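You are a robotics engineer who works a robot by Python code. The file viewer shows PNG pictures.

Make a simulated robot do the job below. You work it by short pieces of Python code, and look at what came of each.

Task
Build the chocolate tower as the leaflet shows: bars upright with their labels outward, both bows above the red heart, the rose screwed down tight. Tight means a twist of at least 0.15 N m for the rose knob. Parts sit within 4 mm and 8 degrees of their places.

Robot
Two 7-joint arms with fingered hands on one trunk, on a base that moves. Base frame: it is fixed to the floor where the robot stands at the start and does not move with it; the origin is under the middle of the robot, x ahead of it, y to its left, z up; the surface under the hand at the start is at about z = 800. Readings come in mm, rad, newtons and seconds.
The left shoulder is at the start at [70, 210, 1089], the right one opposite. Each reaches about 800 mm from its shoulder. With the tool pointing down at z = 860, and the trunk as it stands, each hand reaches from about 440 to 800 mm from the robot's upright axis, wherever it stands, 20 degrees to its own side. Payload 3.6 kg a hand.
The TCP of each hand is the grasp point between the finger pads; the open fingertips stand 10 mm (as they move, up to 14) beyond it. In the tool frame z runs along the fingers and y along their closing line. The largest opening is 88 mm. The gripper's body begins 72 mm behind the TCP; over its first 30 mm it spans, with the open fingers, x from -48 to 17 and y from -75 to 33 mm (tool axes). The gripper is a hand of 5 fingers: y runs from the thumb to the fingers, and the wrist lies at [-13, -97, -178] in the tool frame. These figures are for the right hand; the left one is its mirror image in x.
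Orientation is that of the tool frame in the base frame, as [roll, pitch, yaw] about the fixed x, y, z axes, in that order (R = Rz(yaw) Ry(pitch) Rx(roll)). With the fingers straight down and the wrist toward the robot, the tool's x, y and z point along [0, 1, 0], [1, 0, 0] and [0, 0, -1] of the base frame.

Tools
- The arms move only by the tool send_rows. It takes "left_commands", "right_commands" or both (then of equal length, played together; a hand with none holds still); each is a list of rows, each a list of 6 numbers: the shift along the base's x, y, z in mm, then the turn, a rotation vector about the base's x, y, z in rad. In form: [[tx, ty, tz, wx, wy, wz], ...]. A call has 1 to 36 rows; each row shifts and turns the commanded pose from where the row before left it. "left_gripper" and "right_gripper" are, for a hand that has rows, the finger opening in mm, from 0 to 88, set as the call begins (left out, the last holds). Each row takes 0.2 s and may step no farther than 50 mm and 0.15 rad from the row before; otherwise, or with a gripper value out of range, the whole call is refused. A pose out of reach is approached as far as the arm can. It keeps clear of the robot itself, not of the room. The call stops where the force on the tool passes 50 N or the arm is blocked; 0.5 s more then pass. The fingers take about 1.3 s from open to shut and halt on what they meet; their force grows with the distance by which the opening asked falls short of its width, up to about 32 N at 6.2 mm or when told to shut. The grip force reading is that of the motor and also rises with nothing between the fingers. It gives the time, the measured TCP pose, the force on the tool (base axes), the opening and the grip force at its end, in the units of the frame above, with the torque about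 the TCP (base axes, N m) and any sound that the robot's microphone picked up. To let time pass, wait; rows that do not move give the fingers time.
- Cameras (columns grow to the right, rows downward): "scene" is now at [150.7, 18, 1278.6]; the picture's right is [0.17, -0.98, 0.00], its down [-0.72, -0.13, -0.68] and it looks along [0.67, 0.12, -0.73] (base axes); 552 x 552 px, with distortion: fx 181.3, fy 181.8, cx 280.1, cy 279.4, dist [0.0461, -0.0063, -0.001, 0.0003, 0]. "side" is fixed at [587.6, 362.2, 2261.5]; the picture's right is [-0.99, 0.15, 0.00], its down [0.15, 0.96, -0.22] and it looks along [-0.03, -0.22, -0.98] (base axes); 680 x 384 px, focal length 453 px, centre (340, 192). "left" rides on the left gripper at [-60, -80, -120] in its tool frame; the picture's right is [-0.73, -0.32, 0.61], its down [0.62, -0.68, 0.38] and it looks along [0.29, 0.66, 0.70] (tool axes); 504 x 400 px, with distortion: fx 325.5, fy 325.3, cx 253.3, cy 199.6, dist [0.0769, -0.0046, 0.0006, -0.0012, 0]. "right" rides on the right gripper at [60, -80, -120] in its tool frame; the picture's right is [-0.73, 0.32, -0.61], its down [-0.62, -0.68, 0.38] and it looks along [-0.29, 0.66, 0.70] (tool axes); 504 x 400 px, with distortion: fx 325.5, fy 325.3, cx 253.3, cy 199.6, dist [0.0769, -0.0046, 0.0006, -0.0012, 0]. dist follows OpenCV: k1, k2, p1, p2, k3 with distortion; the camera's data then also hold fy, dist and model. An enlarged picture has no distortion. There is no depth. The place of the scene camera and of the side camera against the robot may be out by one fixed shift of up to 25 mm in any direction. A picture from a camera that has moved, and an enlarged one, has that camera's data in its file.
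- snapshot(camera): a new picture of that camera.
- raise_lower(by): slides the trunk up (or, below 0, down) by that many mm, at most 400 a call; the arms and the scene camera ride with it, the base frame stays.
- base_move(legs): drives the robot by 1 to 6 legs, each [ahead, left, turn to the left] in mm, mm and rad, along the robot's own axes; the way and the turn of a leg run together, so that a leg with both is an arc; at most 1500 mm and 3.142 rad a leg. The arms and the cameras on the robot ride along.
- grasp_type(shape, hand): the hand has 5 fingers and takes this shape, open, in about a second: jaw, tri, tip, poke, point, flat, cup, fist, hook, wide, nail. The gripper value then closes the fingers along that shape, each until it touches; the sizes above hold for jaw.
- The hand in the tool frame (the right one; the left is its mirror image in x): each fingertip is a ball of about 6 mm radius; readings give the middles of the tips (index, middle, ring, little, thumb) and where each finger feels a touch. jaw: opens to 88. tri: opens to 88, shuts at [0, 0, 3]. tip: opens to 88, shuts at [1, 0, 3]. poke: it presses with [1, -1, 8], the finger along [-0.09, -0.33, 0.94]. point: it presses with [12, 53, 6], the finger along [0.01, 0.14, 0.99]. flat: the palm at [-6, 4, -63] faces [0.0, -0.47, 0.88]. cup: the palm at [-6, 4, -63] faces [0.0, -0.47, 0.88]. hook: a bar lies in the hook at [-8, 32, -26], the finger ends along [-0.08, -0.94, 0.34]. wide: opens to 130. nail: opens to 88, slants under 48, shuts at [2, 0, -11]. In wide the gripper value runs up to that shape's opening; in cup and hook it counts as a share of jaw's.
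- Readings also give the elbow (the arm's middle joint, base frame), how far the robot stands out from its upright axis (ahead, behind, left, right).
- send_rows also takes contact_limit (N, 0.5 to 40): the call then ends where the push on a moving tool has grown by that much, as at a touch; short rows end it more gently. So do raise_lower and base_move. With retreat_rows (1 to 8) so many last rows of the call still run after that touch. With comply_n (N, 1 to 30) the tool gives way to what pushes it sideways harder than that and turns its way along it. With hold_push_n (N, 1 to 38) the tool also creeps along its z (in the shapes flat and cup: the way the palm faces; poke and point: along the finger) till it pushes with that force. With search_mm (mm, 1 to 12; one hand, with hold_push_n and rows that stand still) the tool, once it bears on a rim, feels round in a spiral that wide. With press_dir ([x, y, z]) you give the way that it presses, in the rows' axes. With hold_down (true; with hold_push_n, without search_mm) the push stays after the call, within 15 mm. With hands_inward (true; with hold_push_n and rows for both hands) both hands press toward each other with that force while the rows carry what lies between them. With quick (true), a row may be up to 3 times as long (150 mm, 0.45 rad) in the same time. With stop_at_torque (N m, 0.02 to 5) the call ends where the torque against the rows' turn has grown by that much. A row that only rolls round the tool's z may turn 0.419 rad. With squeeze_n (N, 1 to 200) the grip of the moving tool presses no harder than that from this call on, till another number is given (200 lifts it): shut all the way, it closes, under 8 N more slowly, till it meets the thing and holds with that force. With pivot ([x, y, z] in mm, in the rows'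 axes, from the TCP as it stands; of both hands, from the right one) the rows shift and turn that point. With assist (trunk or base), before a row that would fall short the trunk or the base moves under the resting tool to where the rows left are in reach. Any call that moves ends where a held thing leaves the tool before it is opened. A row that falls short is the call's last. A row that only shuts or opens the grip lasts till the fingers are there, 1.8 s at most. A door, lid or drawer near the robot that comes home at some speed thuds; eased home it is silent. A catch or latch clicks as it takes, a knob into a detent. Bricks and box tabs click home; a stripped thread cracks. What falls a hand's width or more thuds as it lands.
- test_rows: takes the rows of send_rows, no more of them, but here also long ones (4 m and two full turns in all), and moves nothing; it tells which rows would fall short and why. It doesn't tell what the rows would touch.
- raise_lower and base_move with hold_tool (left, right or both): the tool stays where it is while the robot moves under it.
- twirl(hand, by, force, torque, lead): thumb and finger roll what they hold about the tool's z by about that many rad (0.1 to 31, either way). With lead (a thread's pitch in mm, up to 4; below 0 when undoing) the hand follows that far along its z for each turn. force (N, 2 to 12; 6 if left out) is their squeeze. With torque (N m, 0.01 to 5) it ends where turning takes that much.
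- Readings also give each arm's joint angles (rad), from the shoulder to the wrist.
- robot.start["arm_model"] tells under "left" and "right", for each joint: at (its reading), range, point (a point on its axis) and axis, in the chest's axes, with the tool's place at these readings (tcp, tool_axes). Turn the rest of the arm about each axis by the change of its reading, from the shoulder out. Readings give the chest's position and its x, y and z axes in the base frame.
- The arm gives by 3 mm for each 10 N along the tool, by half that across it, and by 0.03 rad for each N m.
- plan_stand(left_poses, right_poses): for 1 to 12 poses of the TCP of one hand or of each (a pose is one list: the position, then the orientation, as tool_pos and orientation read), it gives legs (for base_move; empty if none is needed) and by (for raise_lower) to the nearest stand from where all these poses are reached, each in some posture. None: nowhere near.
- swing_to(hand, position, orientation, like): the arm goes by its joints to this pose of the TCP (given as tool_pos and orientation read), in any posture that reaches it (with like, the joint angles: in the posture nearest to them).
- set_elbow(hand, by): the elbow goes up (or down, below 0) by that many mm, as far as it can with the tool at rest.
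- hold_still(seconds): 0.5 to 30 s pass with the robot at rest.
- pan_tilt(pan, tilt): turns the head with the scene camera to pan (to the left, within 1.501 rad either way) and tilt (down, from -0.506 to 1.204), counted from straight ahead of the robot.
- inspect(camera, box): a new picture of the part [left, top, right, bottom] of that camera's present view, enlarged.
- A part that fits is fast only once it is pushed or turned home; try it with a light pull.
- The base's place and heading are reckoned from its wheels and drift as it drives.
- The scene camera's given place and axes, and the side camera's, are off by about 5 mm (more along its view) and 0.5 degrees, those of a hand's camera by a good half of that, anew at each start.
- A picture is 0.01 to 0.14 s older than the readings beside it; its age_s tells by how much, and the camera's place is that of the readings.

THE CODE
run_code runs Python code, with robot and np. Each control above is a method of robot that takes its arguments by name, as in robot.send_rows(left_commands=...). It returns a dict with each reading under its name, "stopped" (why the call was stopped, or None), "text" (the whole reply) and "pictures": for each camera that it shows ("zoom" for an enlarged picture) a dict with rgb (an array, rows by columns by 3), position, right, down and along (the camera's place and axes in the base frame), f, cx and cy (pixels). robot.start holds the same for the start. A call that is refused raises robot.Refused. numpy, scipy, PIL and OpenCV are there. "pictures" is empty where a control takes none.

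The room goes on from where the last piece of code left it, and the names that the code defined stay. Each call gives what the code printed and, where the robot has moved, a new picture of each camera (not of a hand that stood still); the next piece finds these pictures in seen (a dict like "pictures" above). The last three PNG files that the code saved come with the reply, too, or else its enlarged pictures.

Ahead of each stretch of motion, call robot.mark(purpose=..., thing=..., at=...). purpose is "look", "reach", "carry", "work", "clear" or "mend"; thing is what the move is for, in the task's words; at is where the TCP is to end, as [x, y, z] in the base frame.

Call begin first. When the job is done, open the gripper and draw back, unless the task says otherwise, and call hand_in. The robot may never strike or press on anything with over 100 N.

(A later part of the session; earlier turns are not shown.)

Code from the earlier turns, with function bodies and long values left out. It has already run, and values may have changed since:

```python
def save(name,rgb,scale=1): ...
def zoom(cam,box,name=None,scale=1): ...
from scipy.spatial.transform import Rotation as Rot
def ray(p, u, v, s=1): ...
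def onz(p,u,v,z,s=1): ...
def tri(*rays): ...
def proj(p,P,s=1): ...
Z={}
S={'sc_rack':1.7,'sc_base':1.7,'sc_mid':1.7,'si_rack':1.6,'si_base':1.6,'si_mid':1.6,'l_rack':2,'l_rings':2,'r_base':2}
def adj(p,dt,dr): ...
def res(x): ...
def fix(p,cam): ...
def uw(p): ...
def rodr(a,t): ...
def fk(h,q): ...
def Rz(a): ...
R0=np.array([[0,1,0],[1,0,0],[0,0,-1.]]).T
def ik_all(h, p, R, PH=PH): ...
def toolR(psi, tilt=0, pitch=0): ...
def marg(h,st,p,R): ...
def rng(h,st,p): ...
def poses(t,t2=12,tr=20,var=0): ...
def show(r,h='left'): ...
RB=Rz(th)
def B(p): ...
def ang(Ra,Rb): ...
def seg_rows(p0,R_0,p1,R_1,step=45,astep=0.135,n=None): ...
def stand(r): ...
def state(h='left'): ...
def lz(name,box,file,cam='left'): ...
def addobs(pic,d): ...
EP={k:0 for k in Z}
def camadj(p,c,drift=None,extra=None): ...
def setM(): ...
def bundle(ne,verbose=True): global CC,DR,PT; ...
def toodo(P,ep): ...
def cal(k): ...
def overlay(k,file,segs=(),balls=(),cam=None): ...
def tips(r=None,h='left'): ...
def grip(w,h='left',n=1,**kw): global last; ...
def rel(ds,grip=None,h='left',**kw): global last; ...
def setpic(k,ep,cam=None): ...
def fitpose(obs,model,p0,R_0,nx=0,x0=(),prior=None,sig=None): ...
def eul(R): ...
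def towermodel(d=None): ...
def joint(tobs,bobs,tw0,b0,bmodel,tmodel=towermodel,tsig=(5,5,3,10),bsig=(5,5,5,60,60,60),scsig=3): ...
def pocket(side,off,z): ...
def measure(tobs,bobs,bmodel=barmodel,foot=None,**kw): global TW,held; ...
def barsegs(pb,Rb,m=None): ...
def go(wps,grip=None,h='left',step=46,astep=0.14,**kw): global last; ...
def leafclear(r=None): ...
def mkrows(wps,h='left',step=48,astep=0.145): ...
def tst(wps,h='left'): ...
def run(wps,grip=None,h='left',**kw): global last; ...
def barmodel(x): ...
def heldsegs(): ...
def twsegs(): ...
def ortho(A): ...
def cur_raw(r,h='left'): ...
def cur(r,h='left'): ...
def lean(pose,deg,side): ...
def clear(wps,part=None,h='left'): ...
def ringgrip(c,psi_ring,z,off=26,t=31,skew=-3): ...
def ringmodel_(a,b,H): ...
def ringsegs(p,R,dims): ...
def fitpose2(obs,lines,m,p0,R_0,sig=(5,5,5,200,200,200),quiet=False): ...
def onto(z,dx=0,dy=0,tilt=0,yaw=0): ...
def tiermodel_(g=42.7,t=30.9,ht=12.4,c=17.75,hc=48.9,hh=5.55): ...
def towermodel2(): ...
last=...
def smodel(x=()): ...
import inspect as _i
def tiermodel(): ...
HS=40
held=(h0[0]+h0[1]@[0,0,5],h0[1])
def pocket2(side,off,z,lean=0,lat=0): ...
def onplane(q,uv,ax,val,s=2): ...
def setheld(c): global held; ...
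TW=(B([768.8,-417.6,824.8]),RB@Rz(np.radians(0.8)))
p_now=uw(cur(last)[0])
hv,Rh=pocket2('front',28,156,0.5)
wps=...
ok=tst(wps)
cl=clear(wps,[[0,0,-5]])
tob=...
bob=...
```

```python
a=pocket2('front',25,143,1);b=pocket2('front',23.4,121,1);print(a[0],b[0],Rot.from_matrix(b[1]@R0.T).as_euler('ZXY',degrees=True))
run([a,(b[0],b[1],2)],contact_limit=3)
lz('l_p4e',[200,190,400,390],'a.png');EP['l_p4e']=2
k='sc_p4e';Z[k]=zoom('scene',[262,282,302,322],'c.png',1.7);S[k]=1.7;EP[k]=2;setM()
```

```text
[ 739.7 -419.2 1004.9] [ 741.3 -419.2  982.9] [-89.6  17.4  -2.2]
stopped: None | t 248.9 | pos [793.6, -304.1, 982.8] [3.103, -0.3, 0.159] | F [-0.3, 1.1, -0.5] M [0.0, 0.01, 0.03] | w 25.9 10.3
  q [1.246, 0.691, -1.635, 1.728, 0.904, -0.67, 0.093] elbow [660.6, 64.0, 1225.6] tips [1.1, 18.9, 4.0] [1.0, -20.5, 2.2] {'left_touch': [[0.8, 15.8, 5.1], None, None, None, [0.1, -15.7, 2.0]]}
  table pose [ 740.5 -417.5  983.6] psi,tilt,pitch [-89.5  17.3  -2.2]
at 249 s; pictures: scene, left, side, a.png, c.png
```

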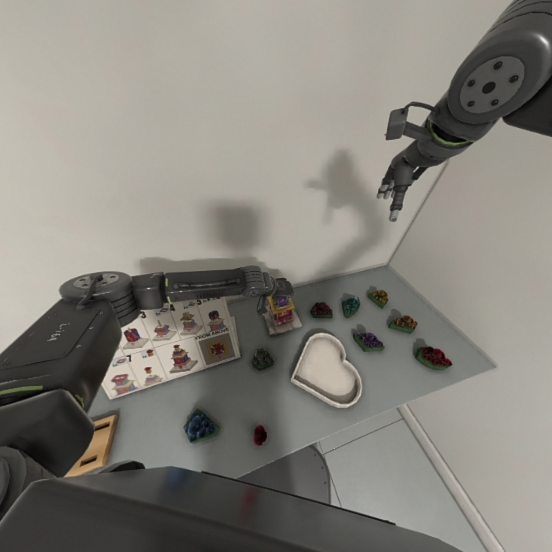

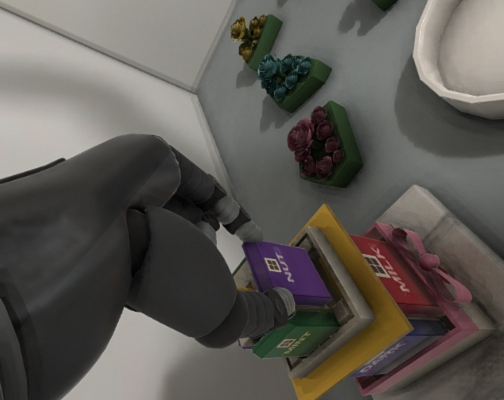

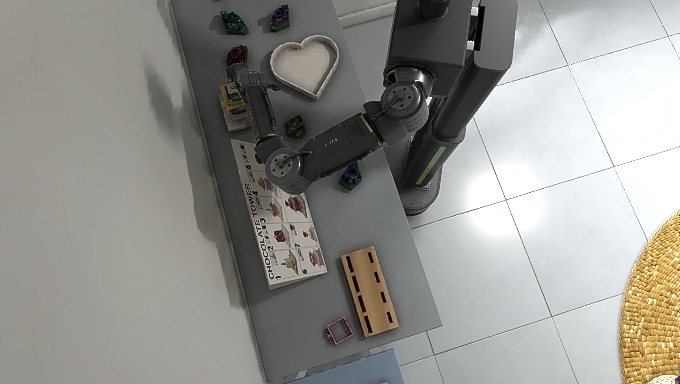

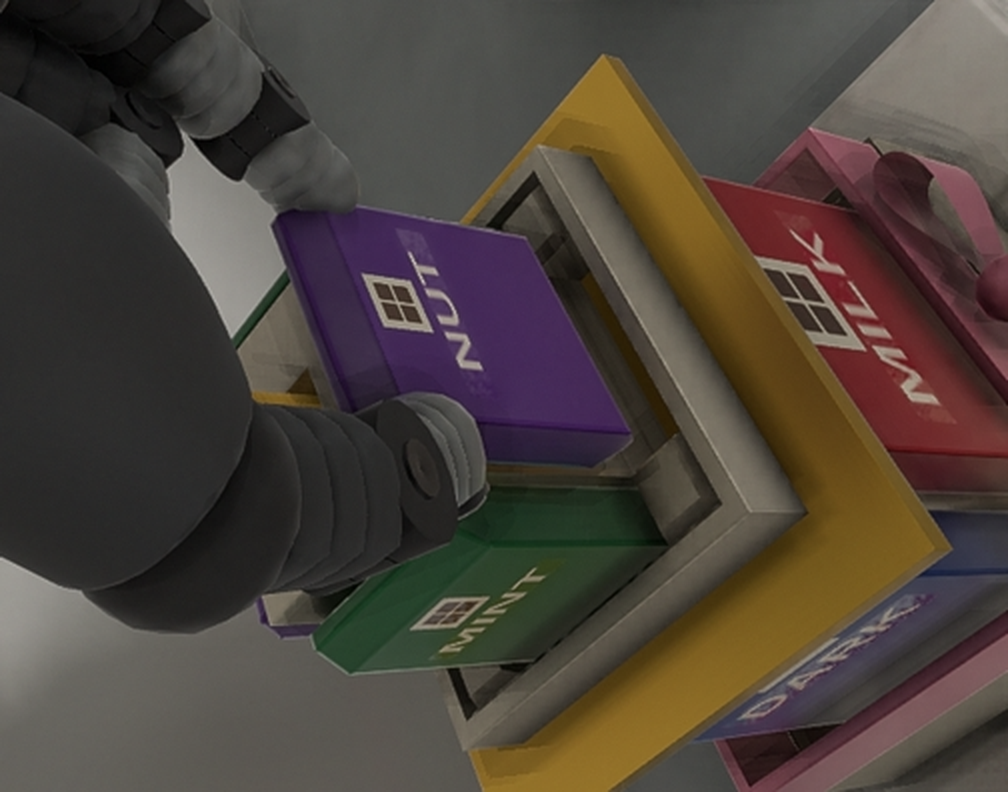

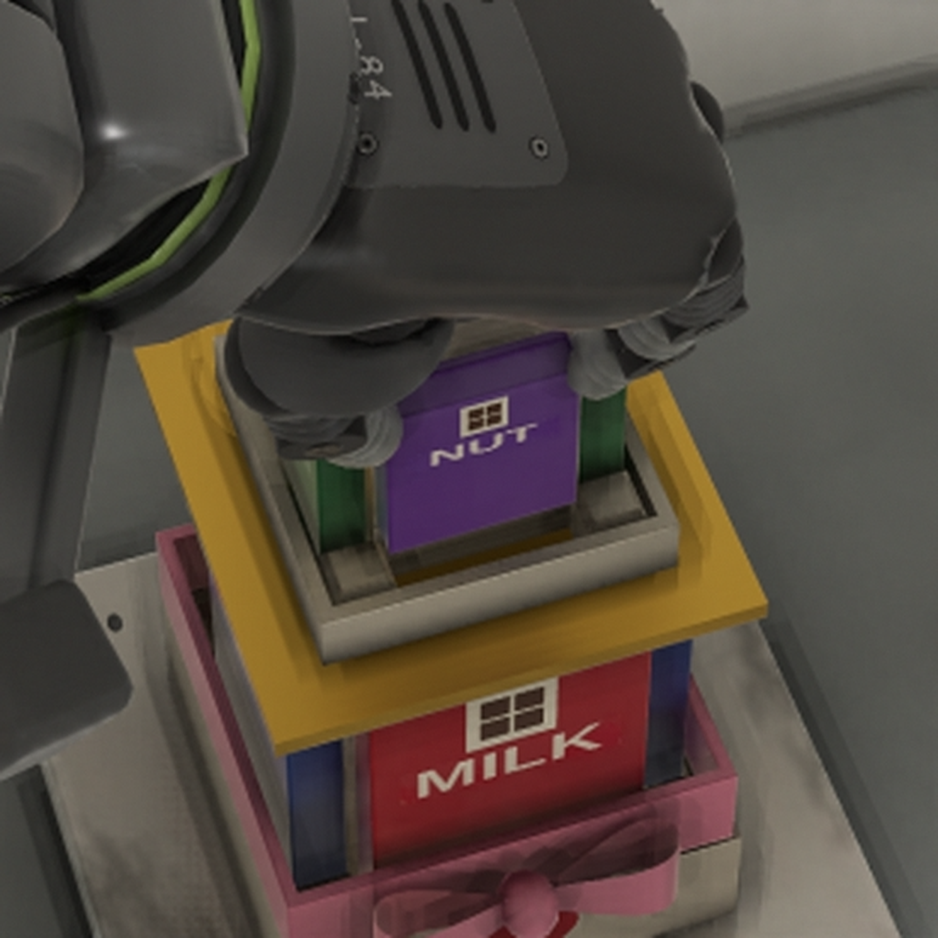

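```python
tob={'l_p4e':dict(tFR=(538,145),tFL=(750,514),tBL=(464,750),gFR=(603,54),gFL=(939,551)),
     'sc_p4e':dict(tFL=(321,627),tFR=(678,530),gBL=(133,349),gFR=(768,606),gFL=(275,747))}
bob={'l_p4e':dict(rgR=(282,214),bkR=(272,225),botR=(526,238),botL=(632,437),botLb=(590,467)),
     'sc_p4e':dict(botL=(389,555),botR=(576,503),bkR=(567,332))}
measure(tob,bob,bmodel=smodel,tmodel=tiermodel,foot=[4,0,-HS],tsig=(4,4,3,25),bsig=(1.5,1.5,1,15,15,15))
```

```text
l_p4e {'tFR': [-0.1, 0.0], 'tFL': [-0.1, -0.1], 'tBL': [-0.2, 0.2], 'gFR': [0.6, 0.0], 'gFL': [0.1, -0.0]}
  sc_p4e {'tFL': [0.1, -0.2], 'tFR': [0.0, -0.6], 'gBL': [0.1, 0.1], 'gFR': [-0.1, 0.3], 'gFL': [0.1, 0.1]}
  l_p4e {'rgR': [0.0, 0.1], 'bkR': [0.3, 0.0], 'botR': [-0.2, -0.3], 'botL': [-0.3, -0.4], 'botLb': [-0.0, 0.5]}
  sc_p4e {'botL': [-0.0, 0.0], 'botR': [-0.1, 0.1], 'bkR': [-0.1, 0.0]}
tower [ 769.  -418.1  825.6] [0.86, 0.0, 0.0] | part [ 740.7 -416.5  987.6] [1.12, -0.63, 0.47] | scene shift [ 2.2  0.2 -1.2]
foot in tool [-6.2 -2.7 35.6] foot in tower [-23.8   2.3 122.1] top in tower [-24.3   2.  162.1]
at 249 s; pictures: none, as the robot has not moved
```

```python
rel([(1.1,-2.2,-2),(0,0,-7),(0,0,-7),(0.3,0,-3.5)],contact_limit=3)
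lz('l_p4f',[200,170,400,370],'a.png');EP['l_p4f']=2
k='sc_p4f';Z[k]=zoom('scene',[262,282,302,322],'c.png',1.7);S[k]=1.7;EP[k]=2;setM()
p,R=cur(last);print(TW[1].T@(p+R@held[0]-TW[0]))
```

```text
stopped: stopped in row 4 (left hand): the force on the tool changed by as much as was asked; the commanded pose now lies on the row's line, as far along as the tool got | t 251.1 | pos [795.6, -307.0, 965.0] [3.104, -0.301, 0.158] | F [-0.4, 0.5, 0.0] M [0.0, -0.01, 0.0] | w 25.9 9.5
  q [1.213, 0.667, -1.639, 1.679, 0.883, -0.639, 0.086] elbow [660.6, 59.7, 1217.9] tips [-0.9, 19.0, 3.7] [1.3, -20.2, 2.5] {'left_touch': [[-0.2, 15.3, 4.0], None, None, None, [0.5, -16.0, 1.6]]}
  table pose [ 742.4 -419.6  965.1] psi,tilt,pitch [-89.4  17.3  -2.2]
[-21.9   0.2 103.6]
at 251 s; pictures: scene, left, side, a.png, c.png
```

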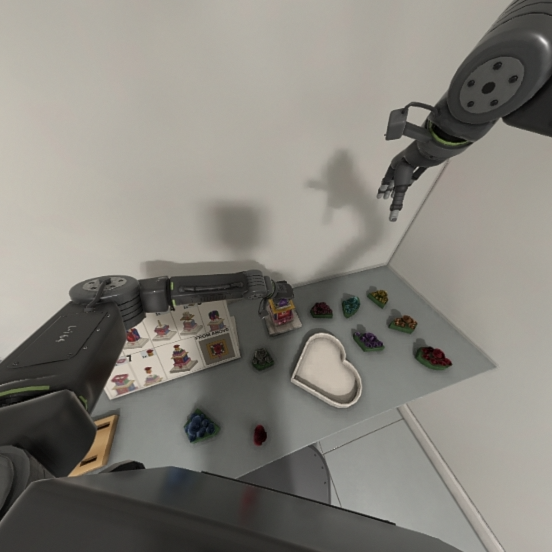

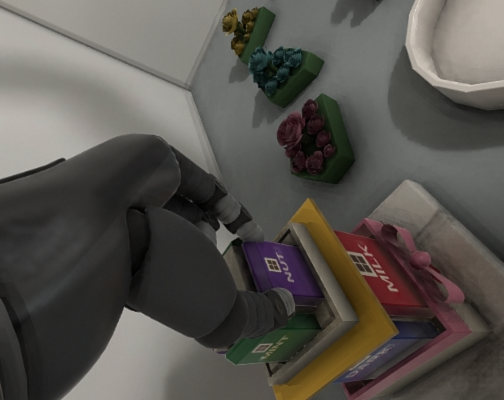

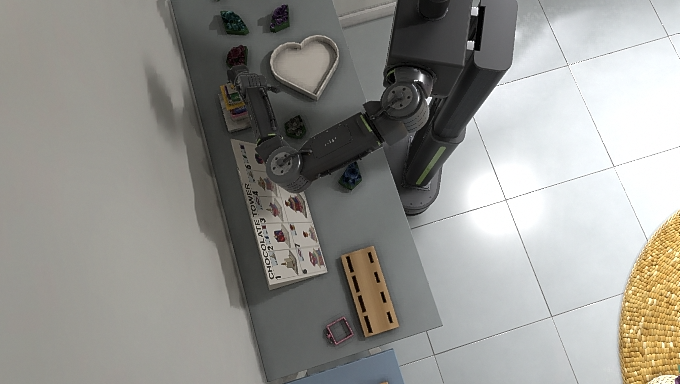

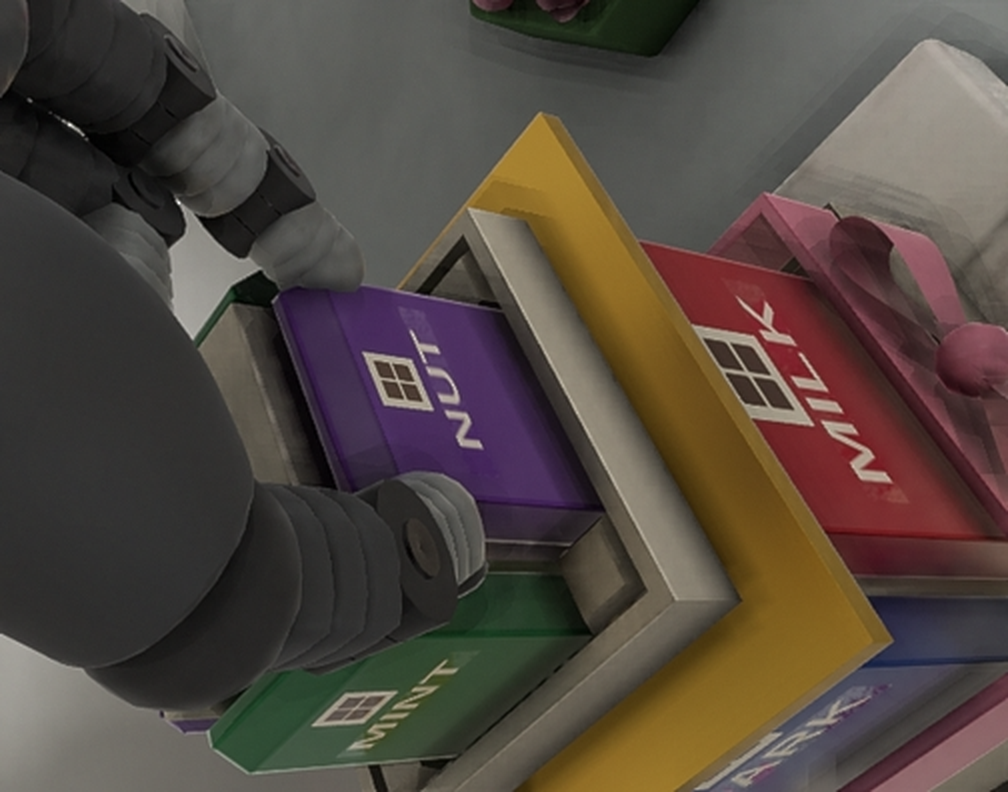

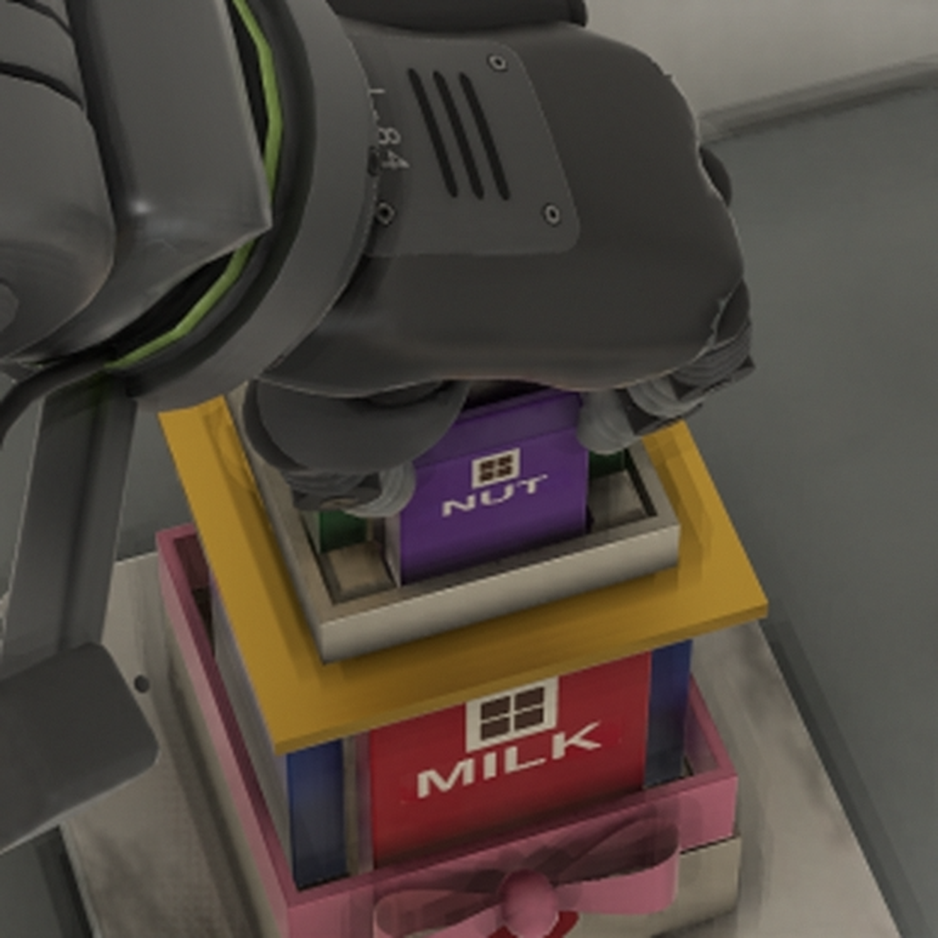

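```python
robot.mark(purpose='clear',thing='small purple bar (front)',at=B([728,-415,1015]).tolist())
grip(40)
p_now=uw(cur(last)[0])
run([(p_now+[-2,0,20],None),(p_now+[-14,5,52],None)])
lz('l_p4g',[220,200,420,400],'a.png');EP['l_p4g']=2
k='sc_p4g';Z[k]=zoom('scene',[262,282,302,322],'c.png',1.7);S[k]=1.7;EP[k]=2;setM()
```

```text
stopped: None | t 252.7 | pos [795.6, -307.0, 964.7] [3.104, -0.301, 0.158] | F [0.1, -0.5, -0.4] M [0.04, -0.01, 0.01] | w 39.1 0.1
  q [1.213, 0.667, -1.641, 1.679, 0.883, -0.639, 0.086] elbow [660.6, 59.7, 1217.9] tips [0.2, 25.9, 4.0] [-0.1, -27.2, 2.5] {}
  table pose [ 742.5 -419.6  964.7] psi,tilt,pitch [-89.4  17.2  -2.3]
stopped: None | t 253.8 | pos [781.5, -301.8, 1016.7] [3.104, -0.301, 0.158] | F [-0.1, -0.4, 0.1] M [0.02, -0.03, -0.02] | w 39.1 0.1
  q [1.286, 0.728, -1.599, 1.831, 0.923, -0.754, 0.12] elbow [660.3, 74.6, 1238.3] tips [0.2, 25.9, 4.0] [-0.1, -27.2, 2.5] {}
  table pose [ 728.1 -413.6 1017.4] psi,tilt,pitch [-89.4  17.3  -2.2]
at 254 s; pictures: scene, left, side, a.png, c.png
```

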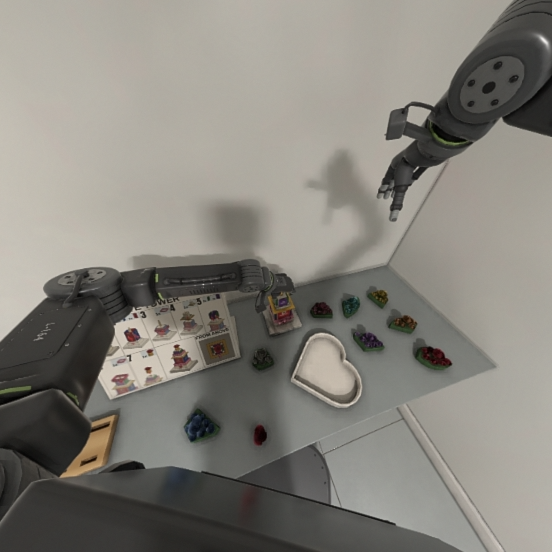

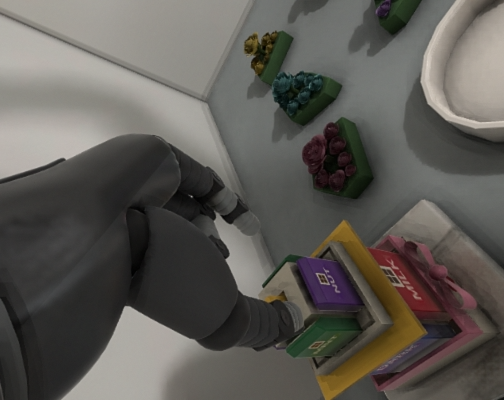

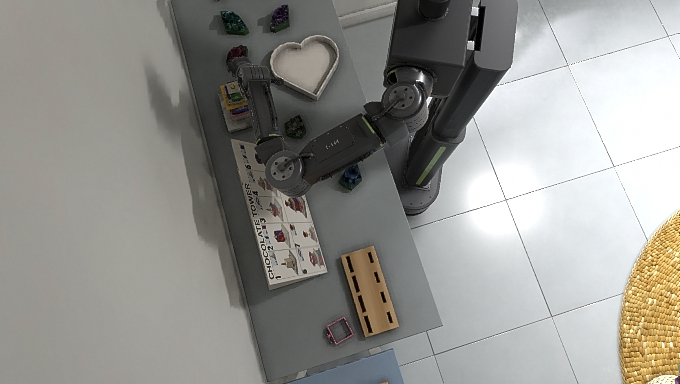

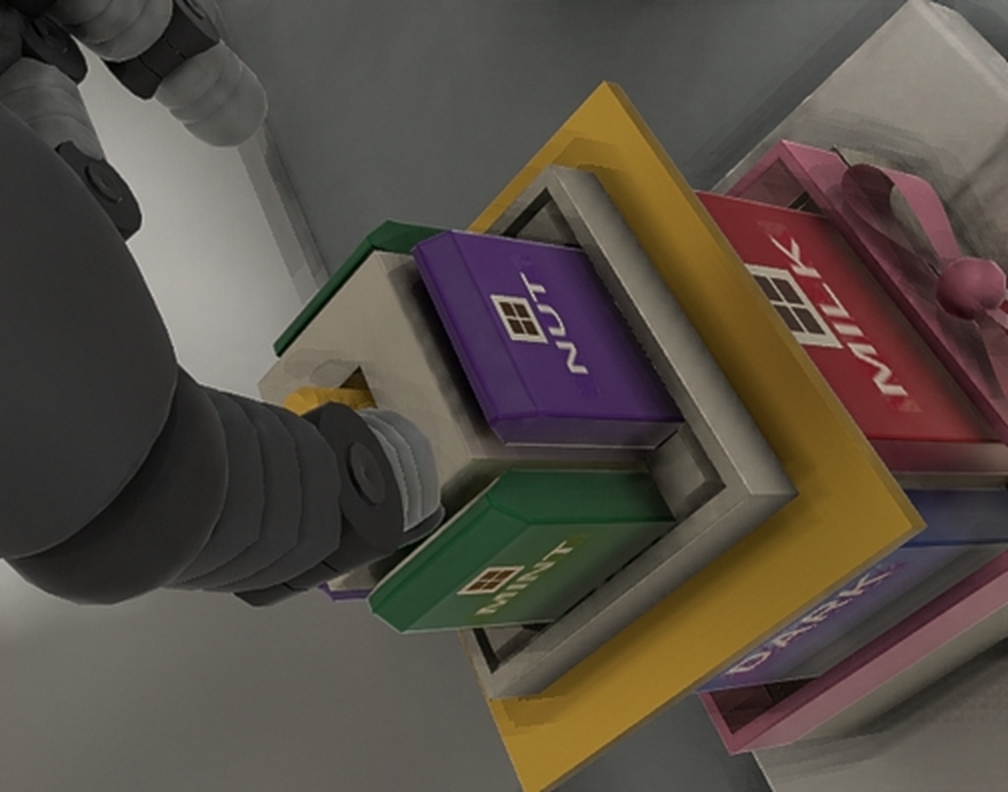

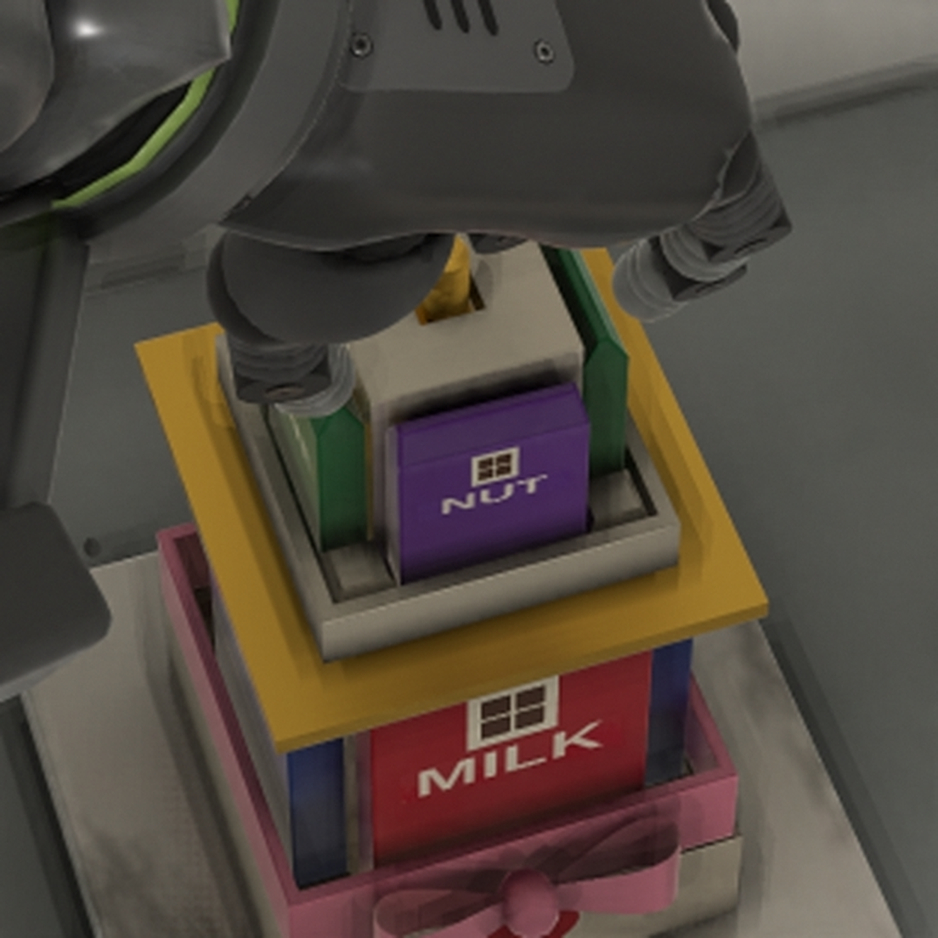

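```python
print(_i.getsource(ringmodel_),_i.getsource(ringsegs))
wps=[((688,-320,1008),toolR(-72,6)),((670,-200,992),toolR(-48,-8)),((655,0,980),toolR(-12,-12)),((615,180,955),toolR(36,-9)),((625,320,910),toolR(80,-3)),((665,377,858),toolR(101,0))]
tst(wps);clear(wps)
tst(wps+[((667,378,811),None)])
st=stand(last);print([round(float(marg('left',st,p_,toolR(ps,0))),2) for p_,ps in [((667,378,811),101),((667,378,860),101),((769,-418,946),-89),((769,-418,1010),-89)]])
```

```text
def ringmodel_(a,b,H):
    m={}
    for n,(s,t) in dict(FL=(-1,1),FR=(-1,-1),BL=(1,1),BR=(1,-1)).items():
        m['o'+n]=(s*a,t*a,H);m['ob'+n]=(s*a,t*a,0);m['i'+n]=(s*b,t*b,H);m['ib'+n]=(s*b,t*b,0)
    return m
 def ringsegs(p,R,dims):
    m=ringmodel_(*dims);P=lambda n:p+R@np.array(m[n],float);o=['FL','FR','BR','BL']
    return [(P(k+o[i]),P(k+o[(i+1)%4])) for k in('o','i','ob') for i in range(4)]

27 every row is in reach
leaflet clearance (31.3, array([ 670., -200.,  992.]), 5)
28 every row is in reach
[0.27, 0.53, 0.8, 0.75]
at 254 s; pictures: scene, side
```

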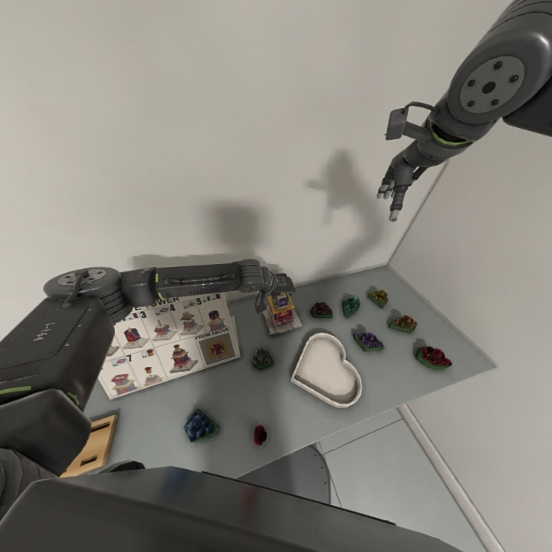

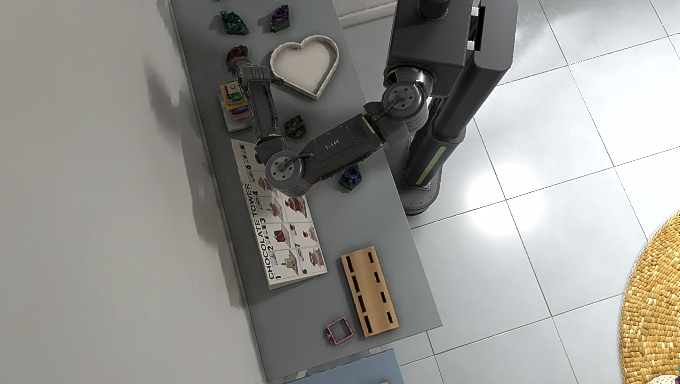

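```python
robot.mark(purpose='reach',thing='small pink ring',at=B([667,378,812]).tolist())
run(wps)
last=robot.grasp_type(shape='tri',hand='left');show(last);state();print(last['left_fingertips'])
lz('l_r2a',[190,130,440,380],'a.png');EP['l_r2a']=2;setM()
```

```text
stopped: None | t 259.7 | pos [600.6, 469.5, 856.8] [3.141, -0.001, -2.798] | F [-0.1, 0.6, 0.6] M [0.01, 0.0, -0.01] | w 39.1 0.0
  q [1.281, 1.513, -2.569, 1.117, 1.353, -0.665, 2.281] elbow [499.8, 260.2, 1278.1] tips [0.2, 25.9, 4.0] [-0.1, -27.2, 2.5] {}
  table pose [662.3 377.4 856.7] psi,tilt,pitch [101.    0.1  -0. ]
stopped: None | t 260.6 | pos [601.1, 469.3, 856.4] [3.14, -0.001, -2.8] | F [0.0, -0.1, 0.3] M [0.0, 0.0, 0.0] | w 86.2 0.0
  q [1.279, 1.508, -2.569, 1.115, 1.354, -0.665, 2.283] elbow [501.3, 262.4, 1276.2] tips [-6.5, 48.1, 3.0] [-0.4, -49.8, 0.9] {}
  table pose [662.2 377.3 856.2] psi,tilt,pitch [101.1   0.1  -0.2]
[[-6.5, 48.1, 3.0], [6.6, 46.0, 3.5], [21.0, -6.2, -46.7], [29.7, -7.0, -51.8], [-0.4, -49.8, 0.9]]
at 261 s; pictures: scene, left, side, a.png
```

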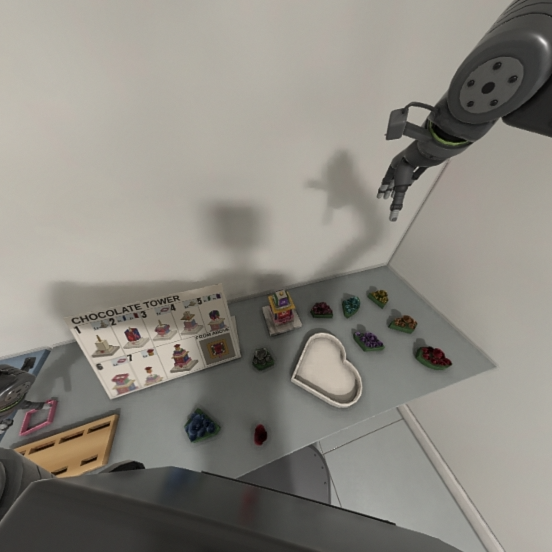

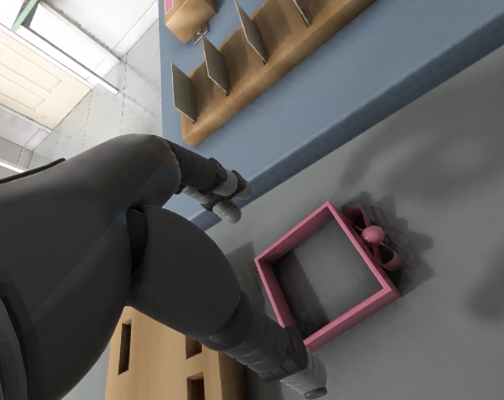

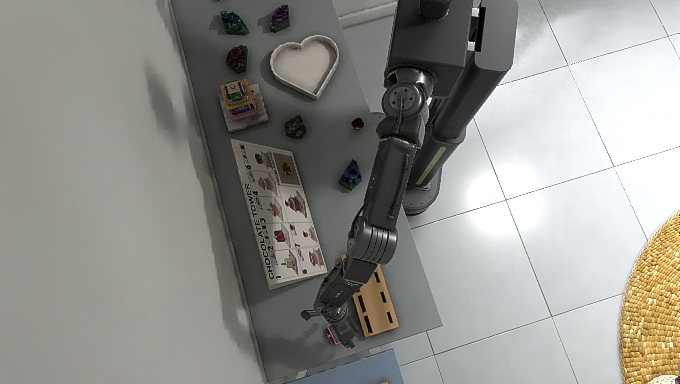

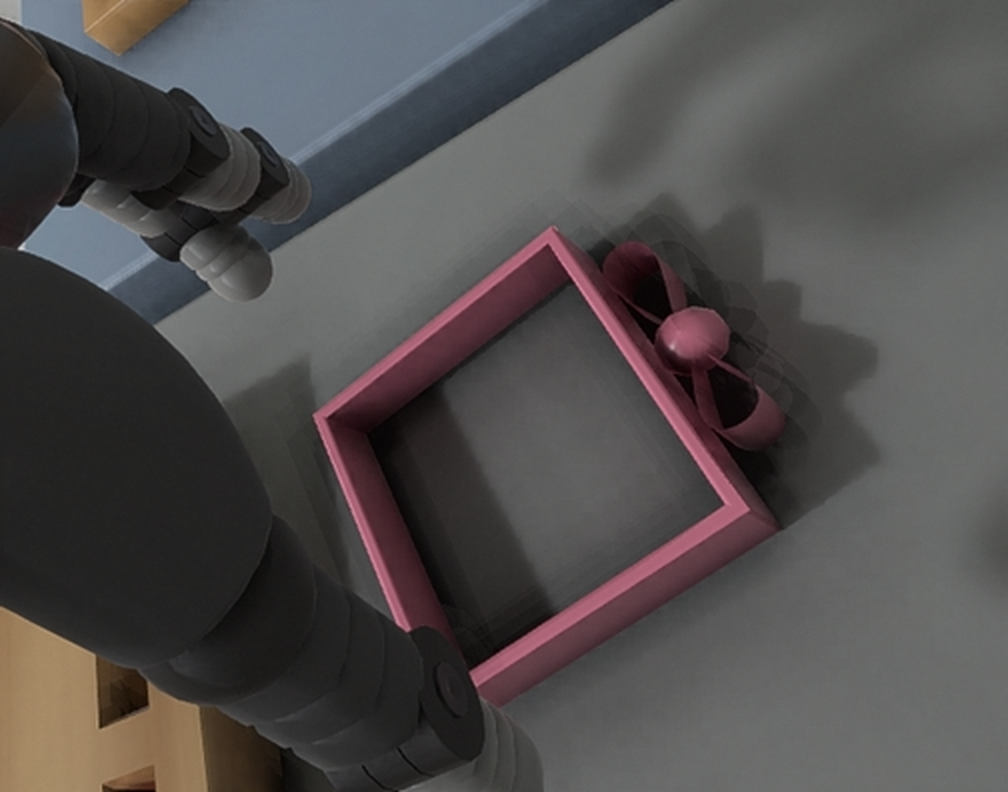

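```python
o=dict(oFL=(748,508),iFL=(725,503),obFL=(779,526),oFR=(553,226),iFR=(550,244),ibFR=(571,279),oBR=(313,416),iBR=(327,418),ibBR=(368,433))
pr,Rr,x=fitpose({'l_r2a':o},lambda x:ringmodel_(*x),B([667,378,801.2]),RB@Rz(np.radians(191.3)),x0=[30.5,28,15],sig=(8,8,0.3,3,3,100))
print(uw(pr),eul(Rr));R2D=tuple(x)
T=tips();print([uw(t) for t in T])
```

```text
fit rms 1.2 max 3.57 x [30.69, 27.78, 13.4]
[666.3 381.  801.2] [-168.47, -0.09, -0.02]
[array([659.3, 425.8, 853.3]), array([646.9, 421.2, 852.8]), array([643. , 367. , 902.9]), array([634.6, 364.6, 908. ]), array([672.2, 328.5, 855.1])]
at 261 s; pictures: none, as the robot has not moved
```

```python
rel([(3.6,4.6,-22,0,0,0.007),(0,0,-14),(0,0,-7.5)],grip=76,contact_limit=3)
print(last['left_fingertips']);print([uw(t) for t in tips()])
lz('l_r2b',[170,100,420,350],'a.png');EP['l_r2b']=2;setM()
```

```text
stopped: None | t 263.9 | pos [604.5, 473.6, 814.0] [3.14, -0.001, -2.8] | F [0.2, 0.7, 0.5] M [-0.01, -0.02, 0.0] | w 80.4 0.0
  q [0.857, 1.309, -2.379, 0.878, 1.649, -0.531, 2.189] elbow [526.2, 233.4, 1227.8] tips [-7.2, 43.4, 4.3] [0.2, -44.0, 3.2] {}
  table pose [668.4 379.9 812.7] psi,tilt,pitch [101.    0.1  -0. ]
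[[-7.2, 43.4, 4.3], [7.3, 43.6, 3.6], [21.0, -6.2, -46.7], [30.2, -7.1, -51.7], [0.2, -44.0, 3.2]]
[array([667.2, 423.9, 808.5]), array([653. , 421.3, 809.2]), array([649.1, 369.8, 859.5]), array([640.2, 367.2, 864.5]), array([676.6, 336.7, 809.5])]
at 264 s; pictures: scene, left, side, a.png
```

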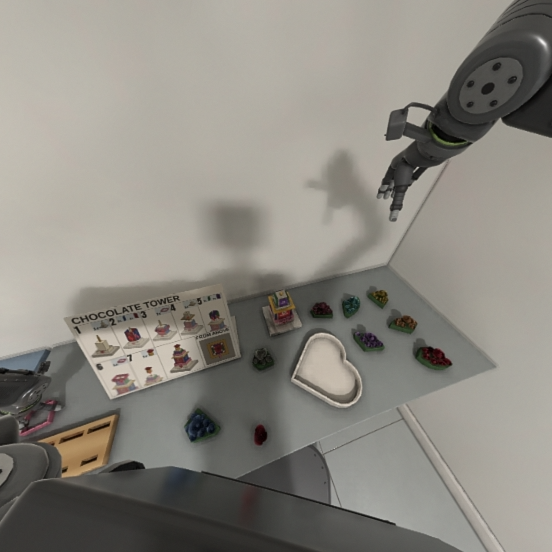

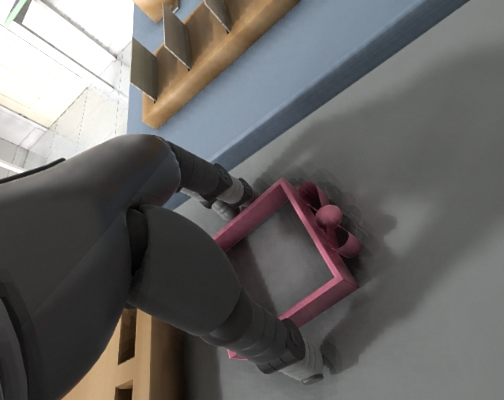

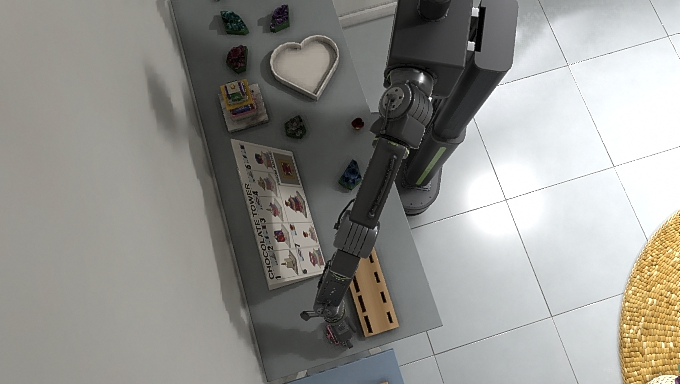

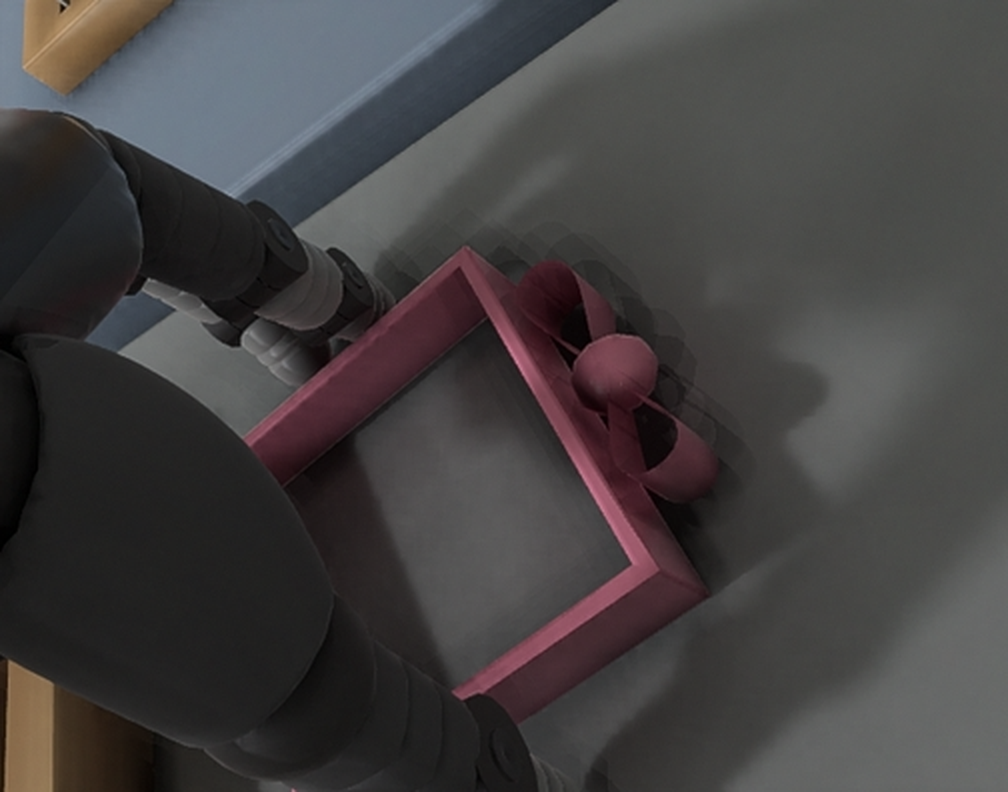

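```python
grip(0,squeeze_n=10)
print(last['left_fingertips']);print([uw(t) for t in tips()])
lz('l_r2c',[170,130,420,380],'a.png');EP['l_r2c']=2;setM()
```

```text
stopped: None | t 265.7 | pos [604.5, 473.6, 814.2] [3.14, -0.001, -2.8] | F [0.8, 0.0, -0.1] M [0.01, 0.01, 0.03] | w 60.7 10.0
  q [0.857, 1.309, -2.379, 0.878, 1.648, -0.531, 2.189] elbow [526.2, 233.4, 1227.8] tips [-6.4, 38.2, 5.1] [-0.2, -33.3, 3.8] {'left_touch': [[-7.5, 32.7, -0.4], [6.2, 31.4, 2.6], None, None, [-1.0, -28.5, 3.5]]}
  table pose [668.5 379.9 812.9] psi,tilt,pitch [101.    0.1  -0. ]
[[-6.4, 38.2, 5.1], [6.8, 36.5, 2.5], [20.9, -6.4, -50.7], [30.4, -6.5, -55.0], [-0.2, -33.3, 3.8]]
[array([667.5, 418.6, 807.9]), array([654.9, 414.4, 810.5]), array([649.3, 369.6, 863.7]), array([640. , 367.7, 868. ]), array([675.1, 347.3, 809.1])]
at 266 s; pictures: scene, left, side, a.png
```

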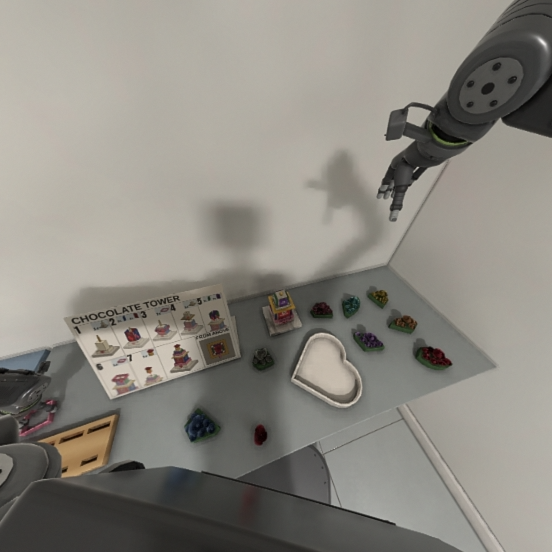

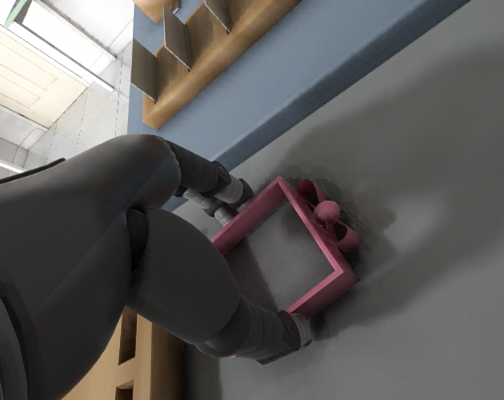

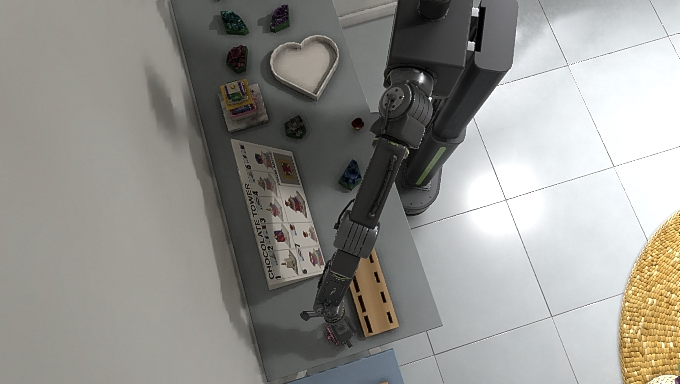

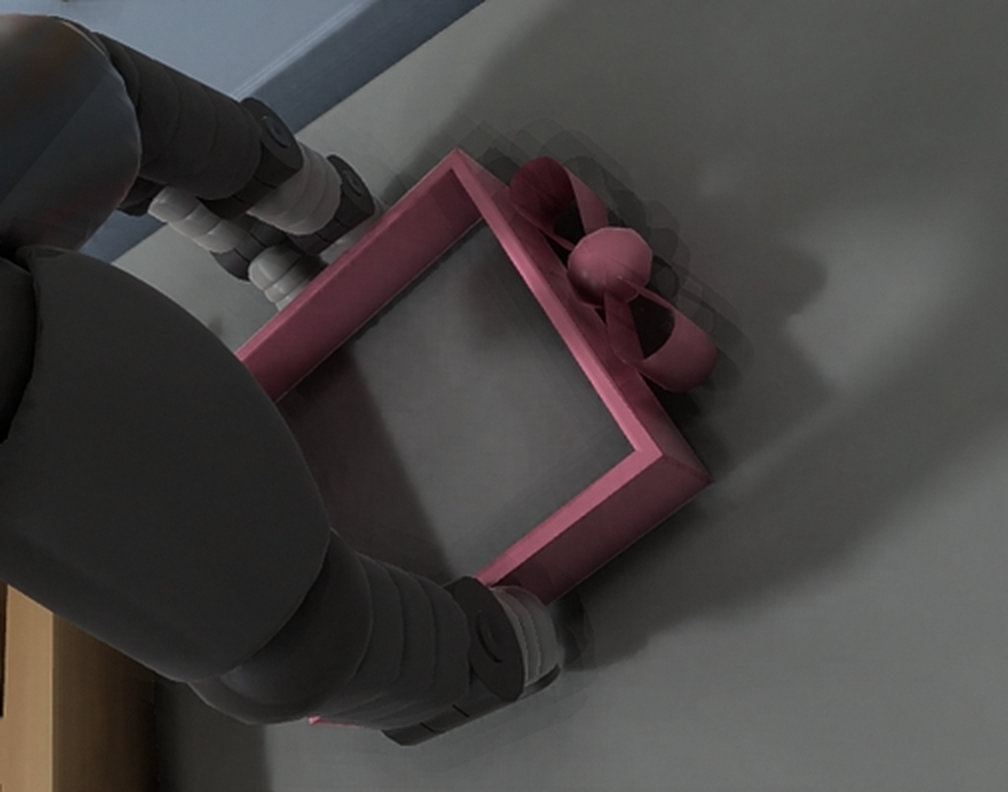

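```python
robot.mark(purpose='carry',thing='small pink ring',at=B([769,-418,948]).tolist())
rel([(0,0,10),(0,0,20),(-3,-2,25)])
lz('l_r2d',[170,130,420,380],'a.png');EP['l_r2d']=2;setM()
```

```text
stopped: None | t 267.5 | pos [601.6, 471.6, 869.0] [3.14, -0.001, -2.8] | F [-0.5, -0.1, -1.1] M [0.03, 0.0, -0.01] | w 60.9 9.8
  q [0.972, 1.564, -2.171, 1.141, 1.295, -0.726, 2.253] elbow [486.6, 265.8, 1282.3] tips [-6.4, 38.2, 5.1] [0.2, -32.8, 3.0] {'left_touch': [[-7.5, 33.2, 0.0], [7.3, 32.0, 2.7], None, None, [0.2, -28.5, 2.4]]}
  table pose [665.5 378.2 868.6] psi,tilt,pitch [101.    0.1  -0.1]
at 268 s; pictures: scene, left, side, a.png
```

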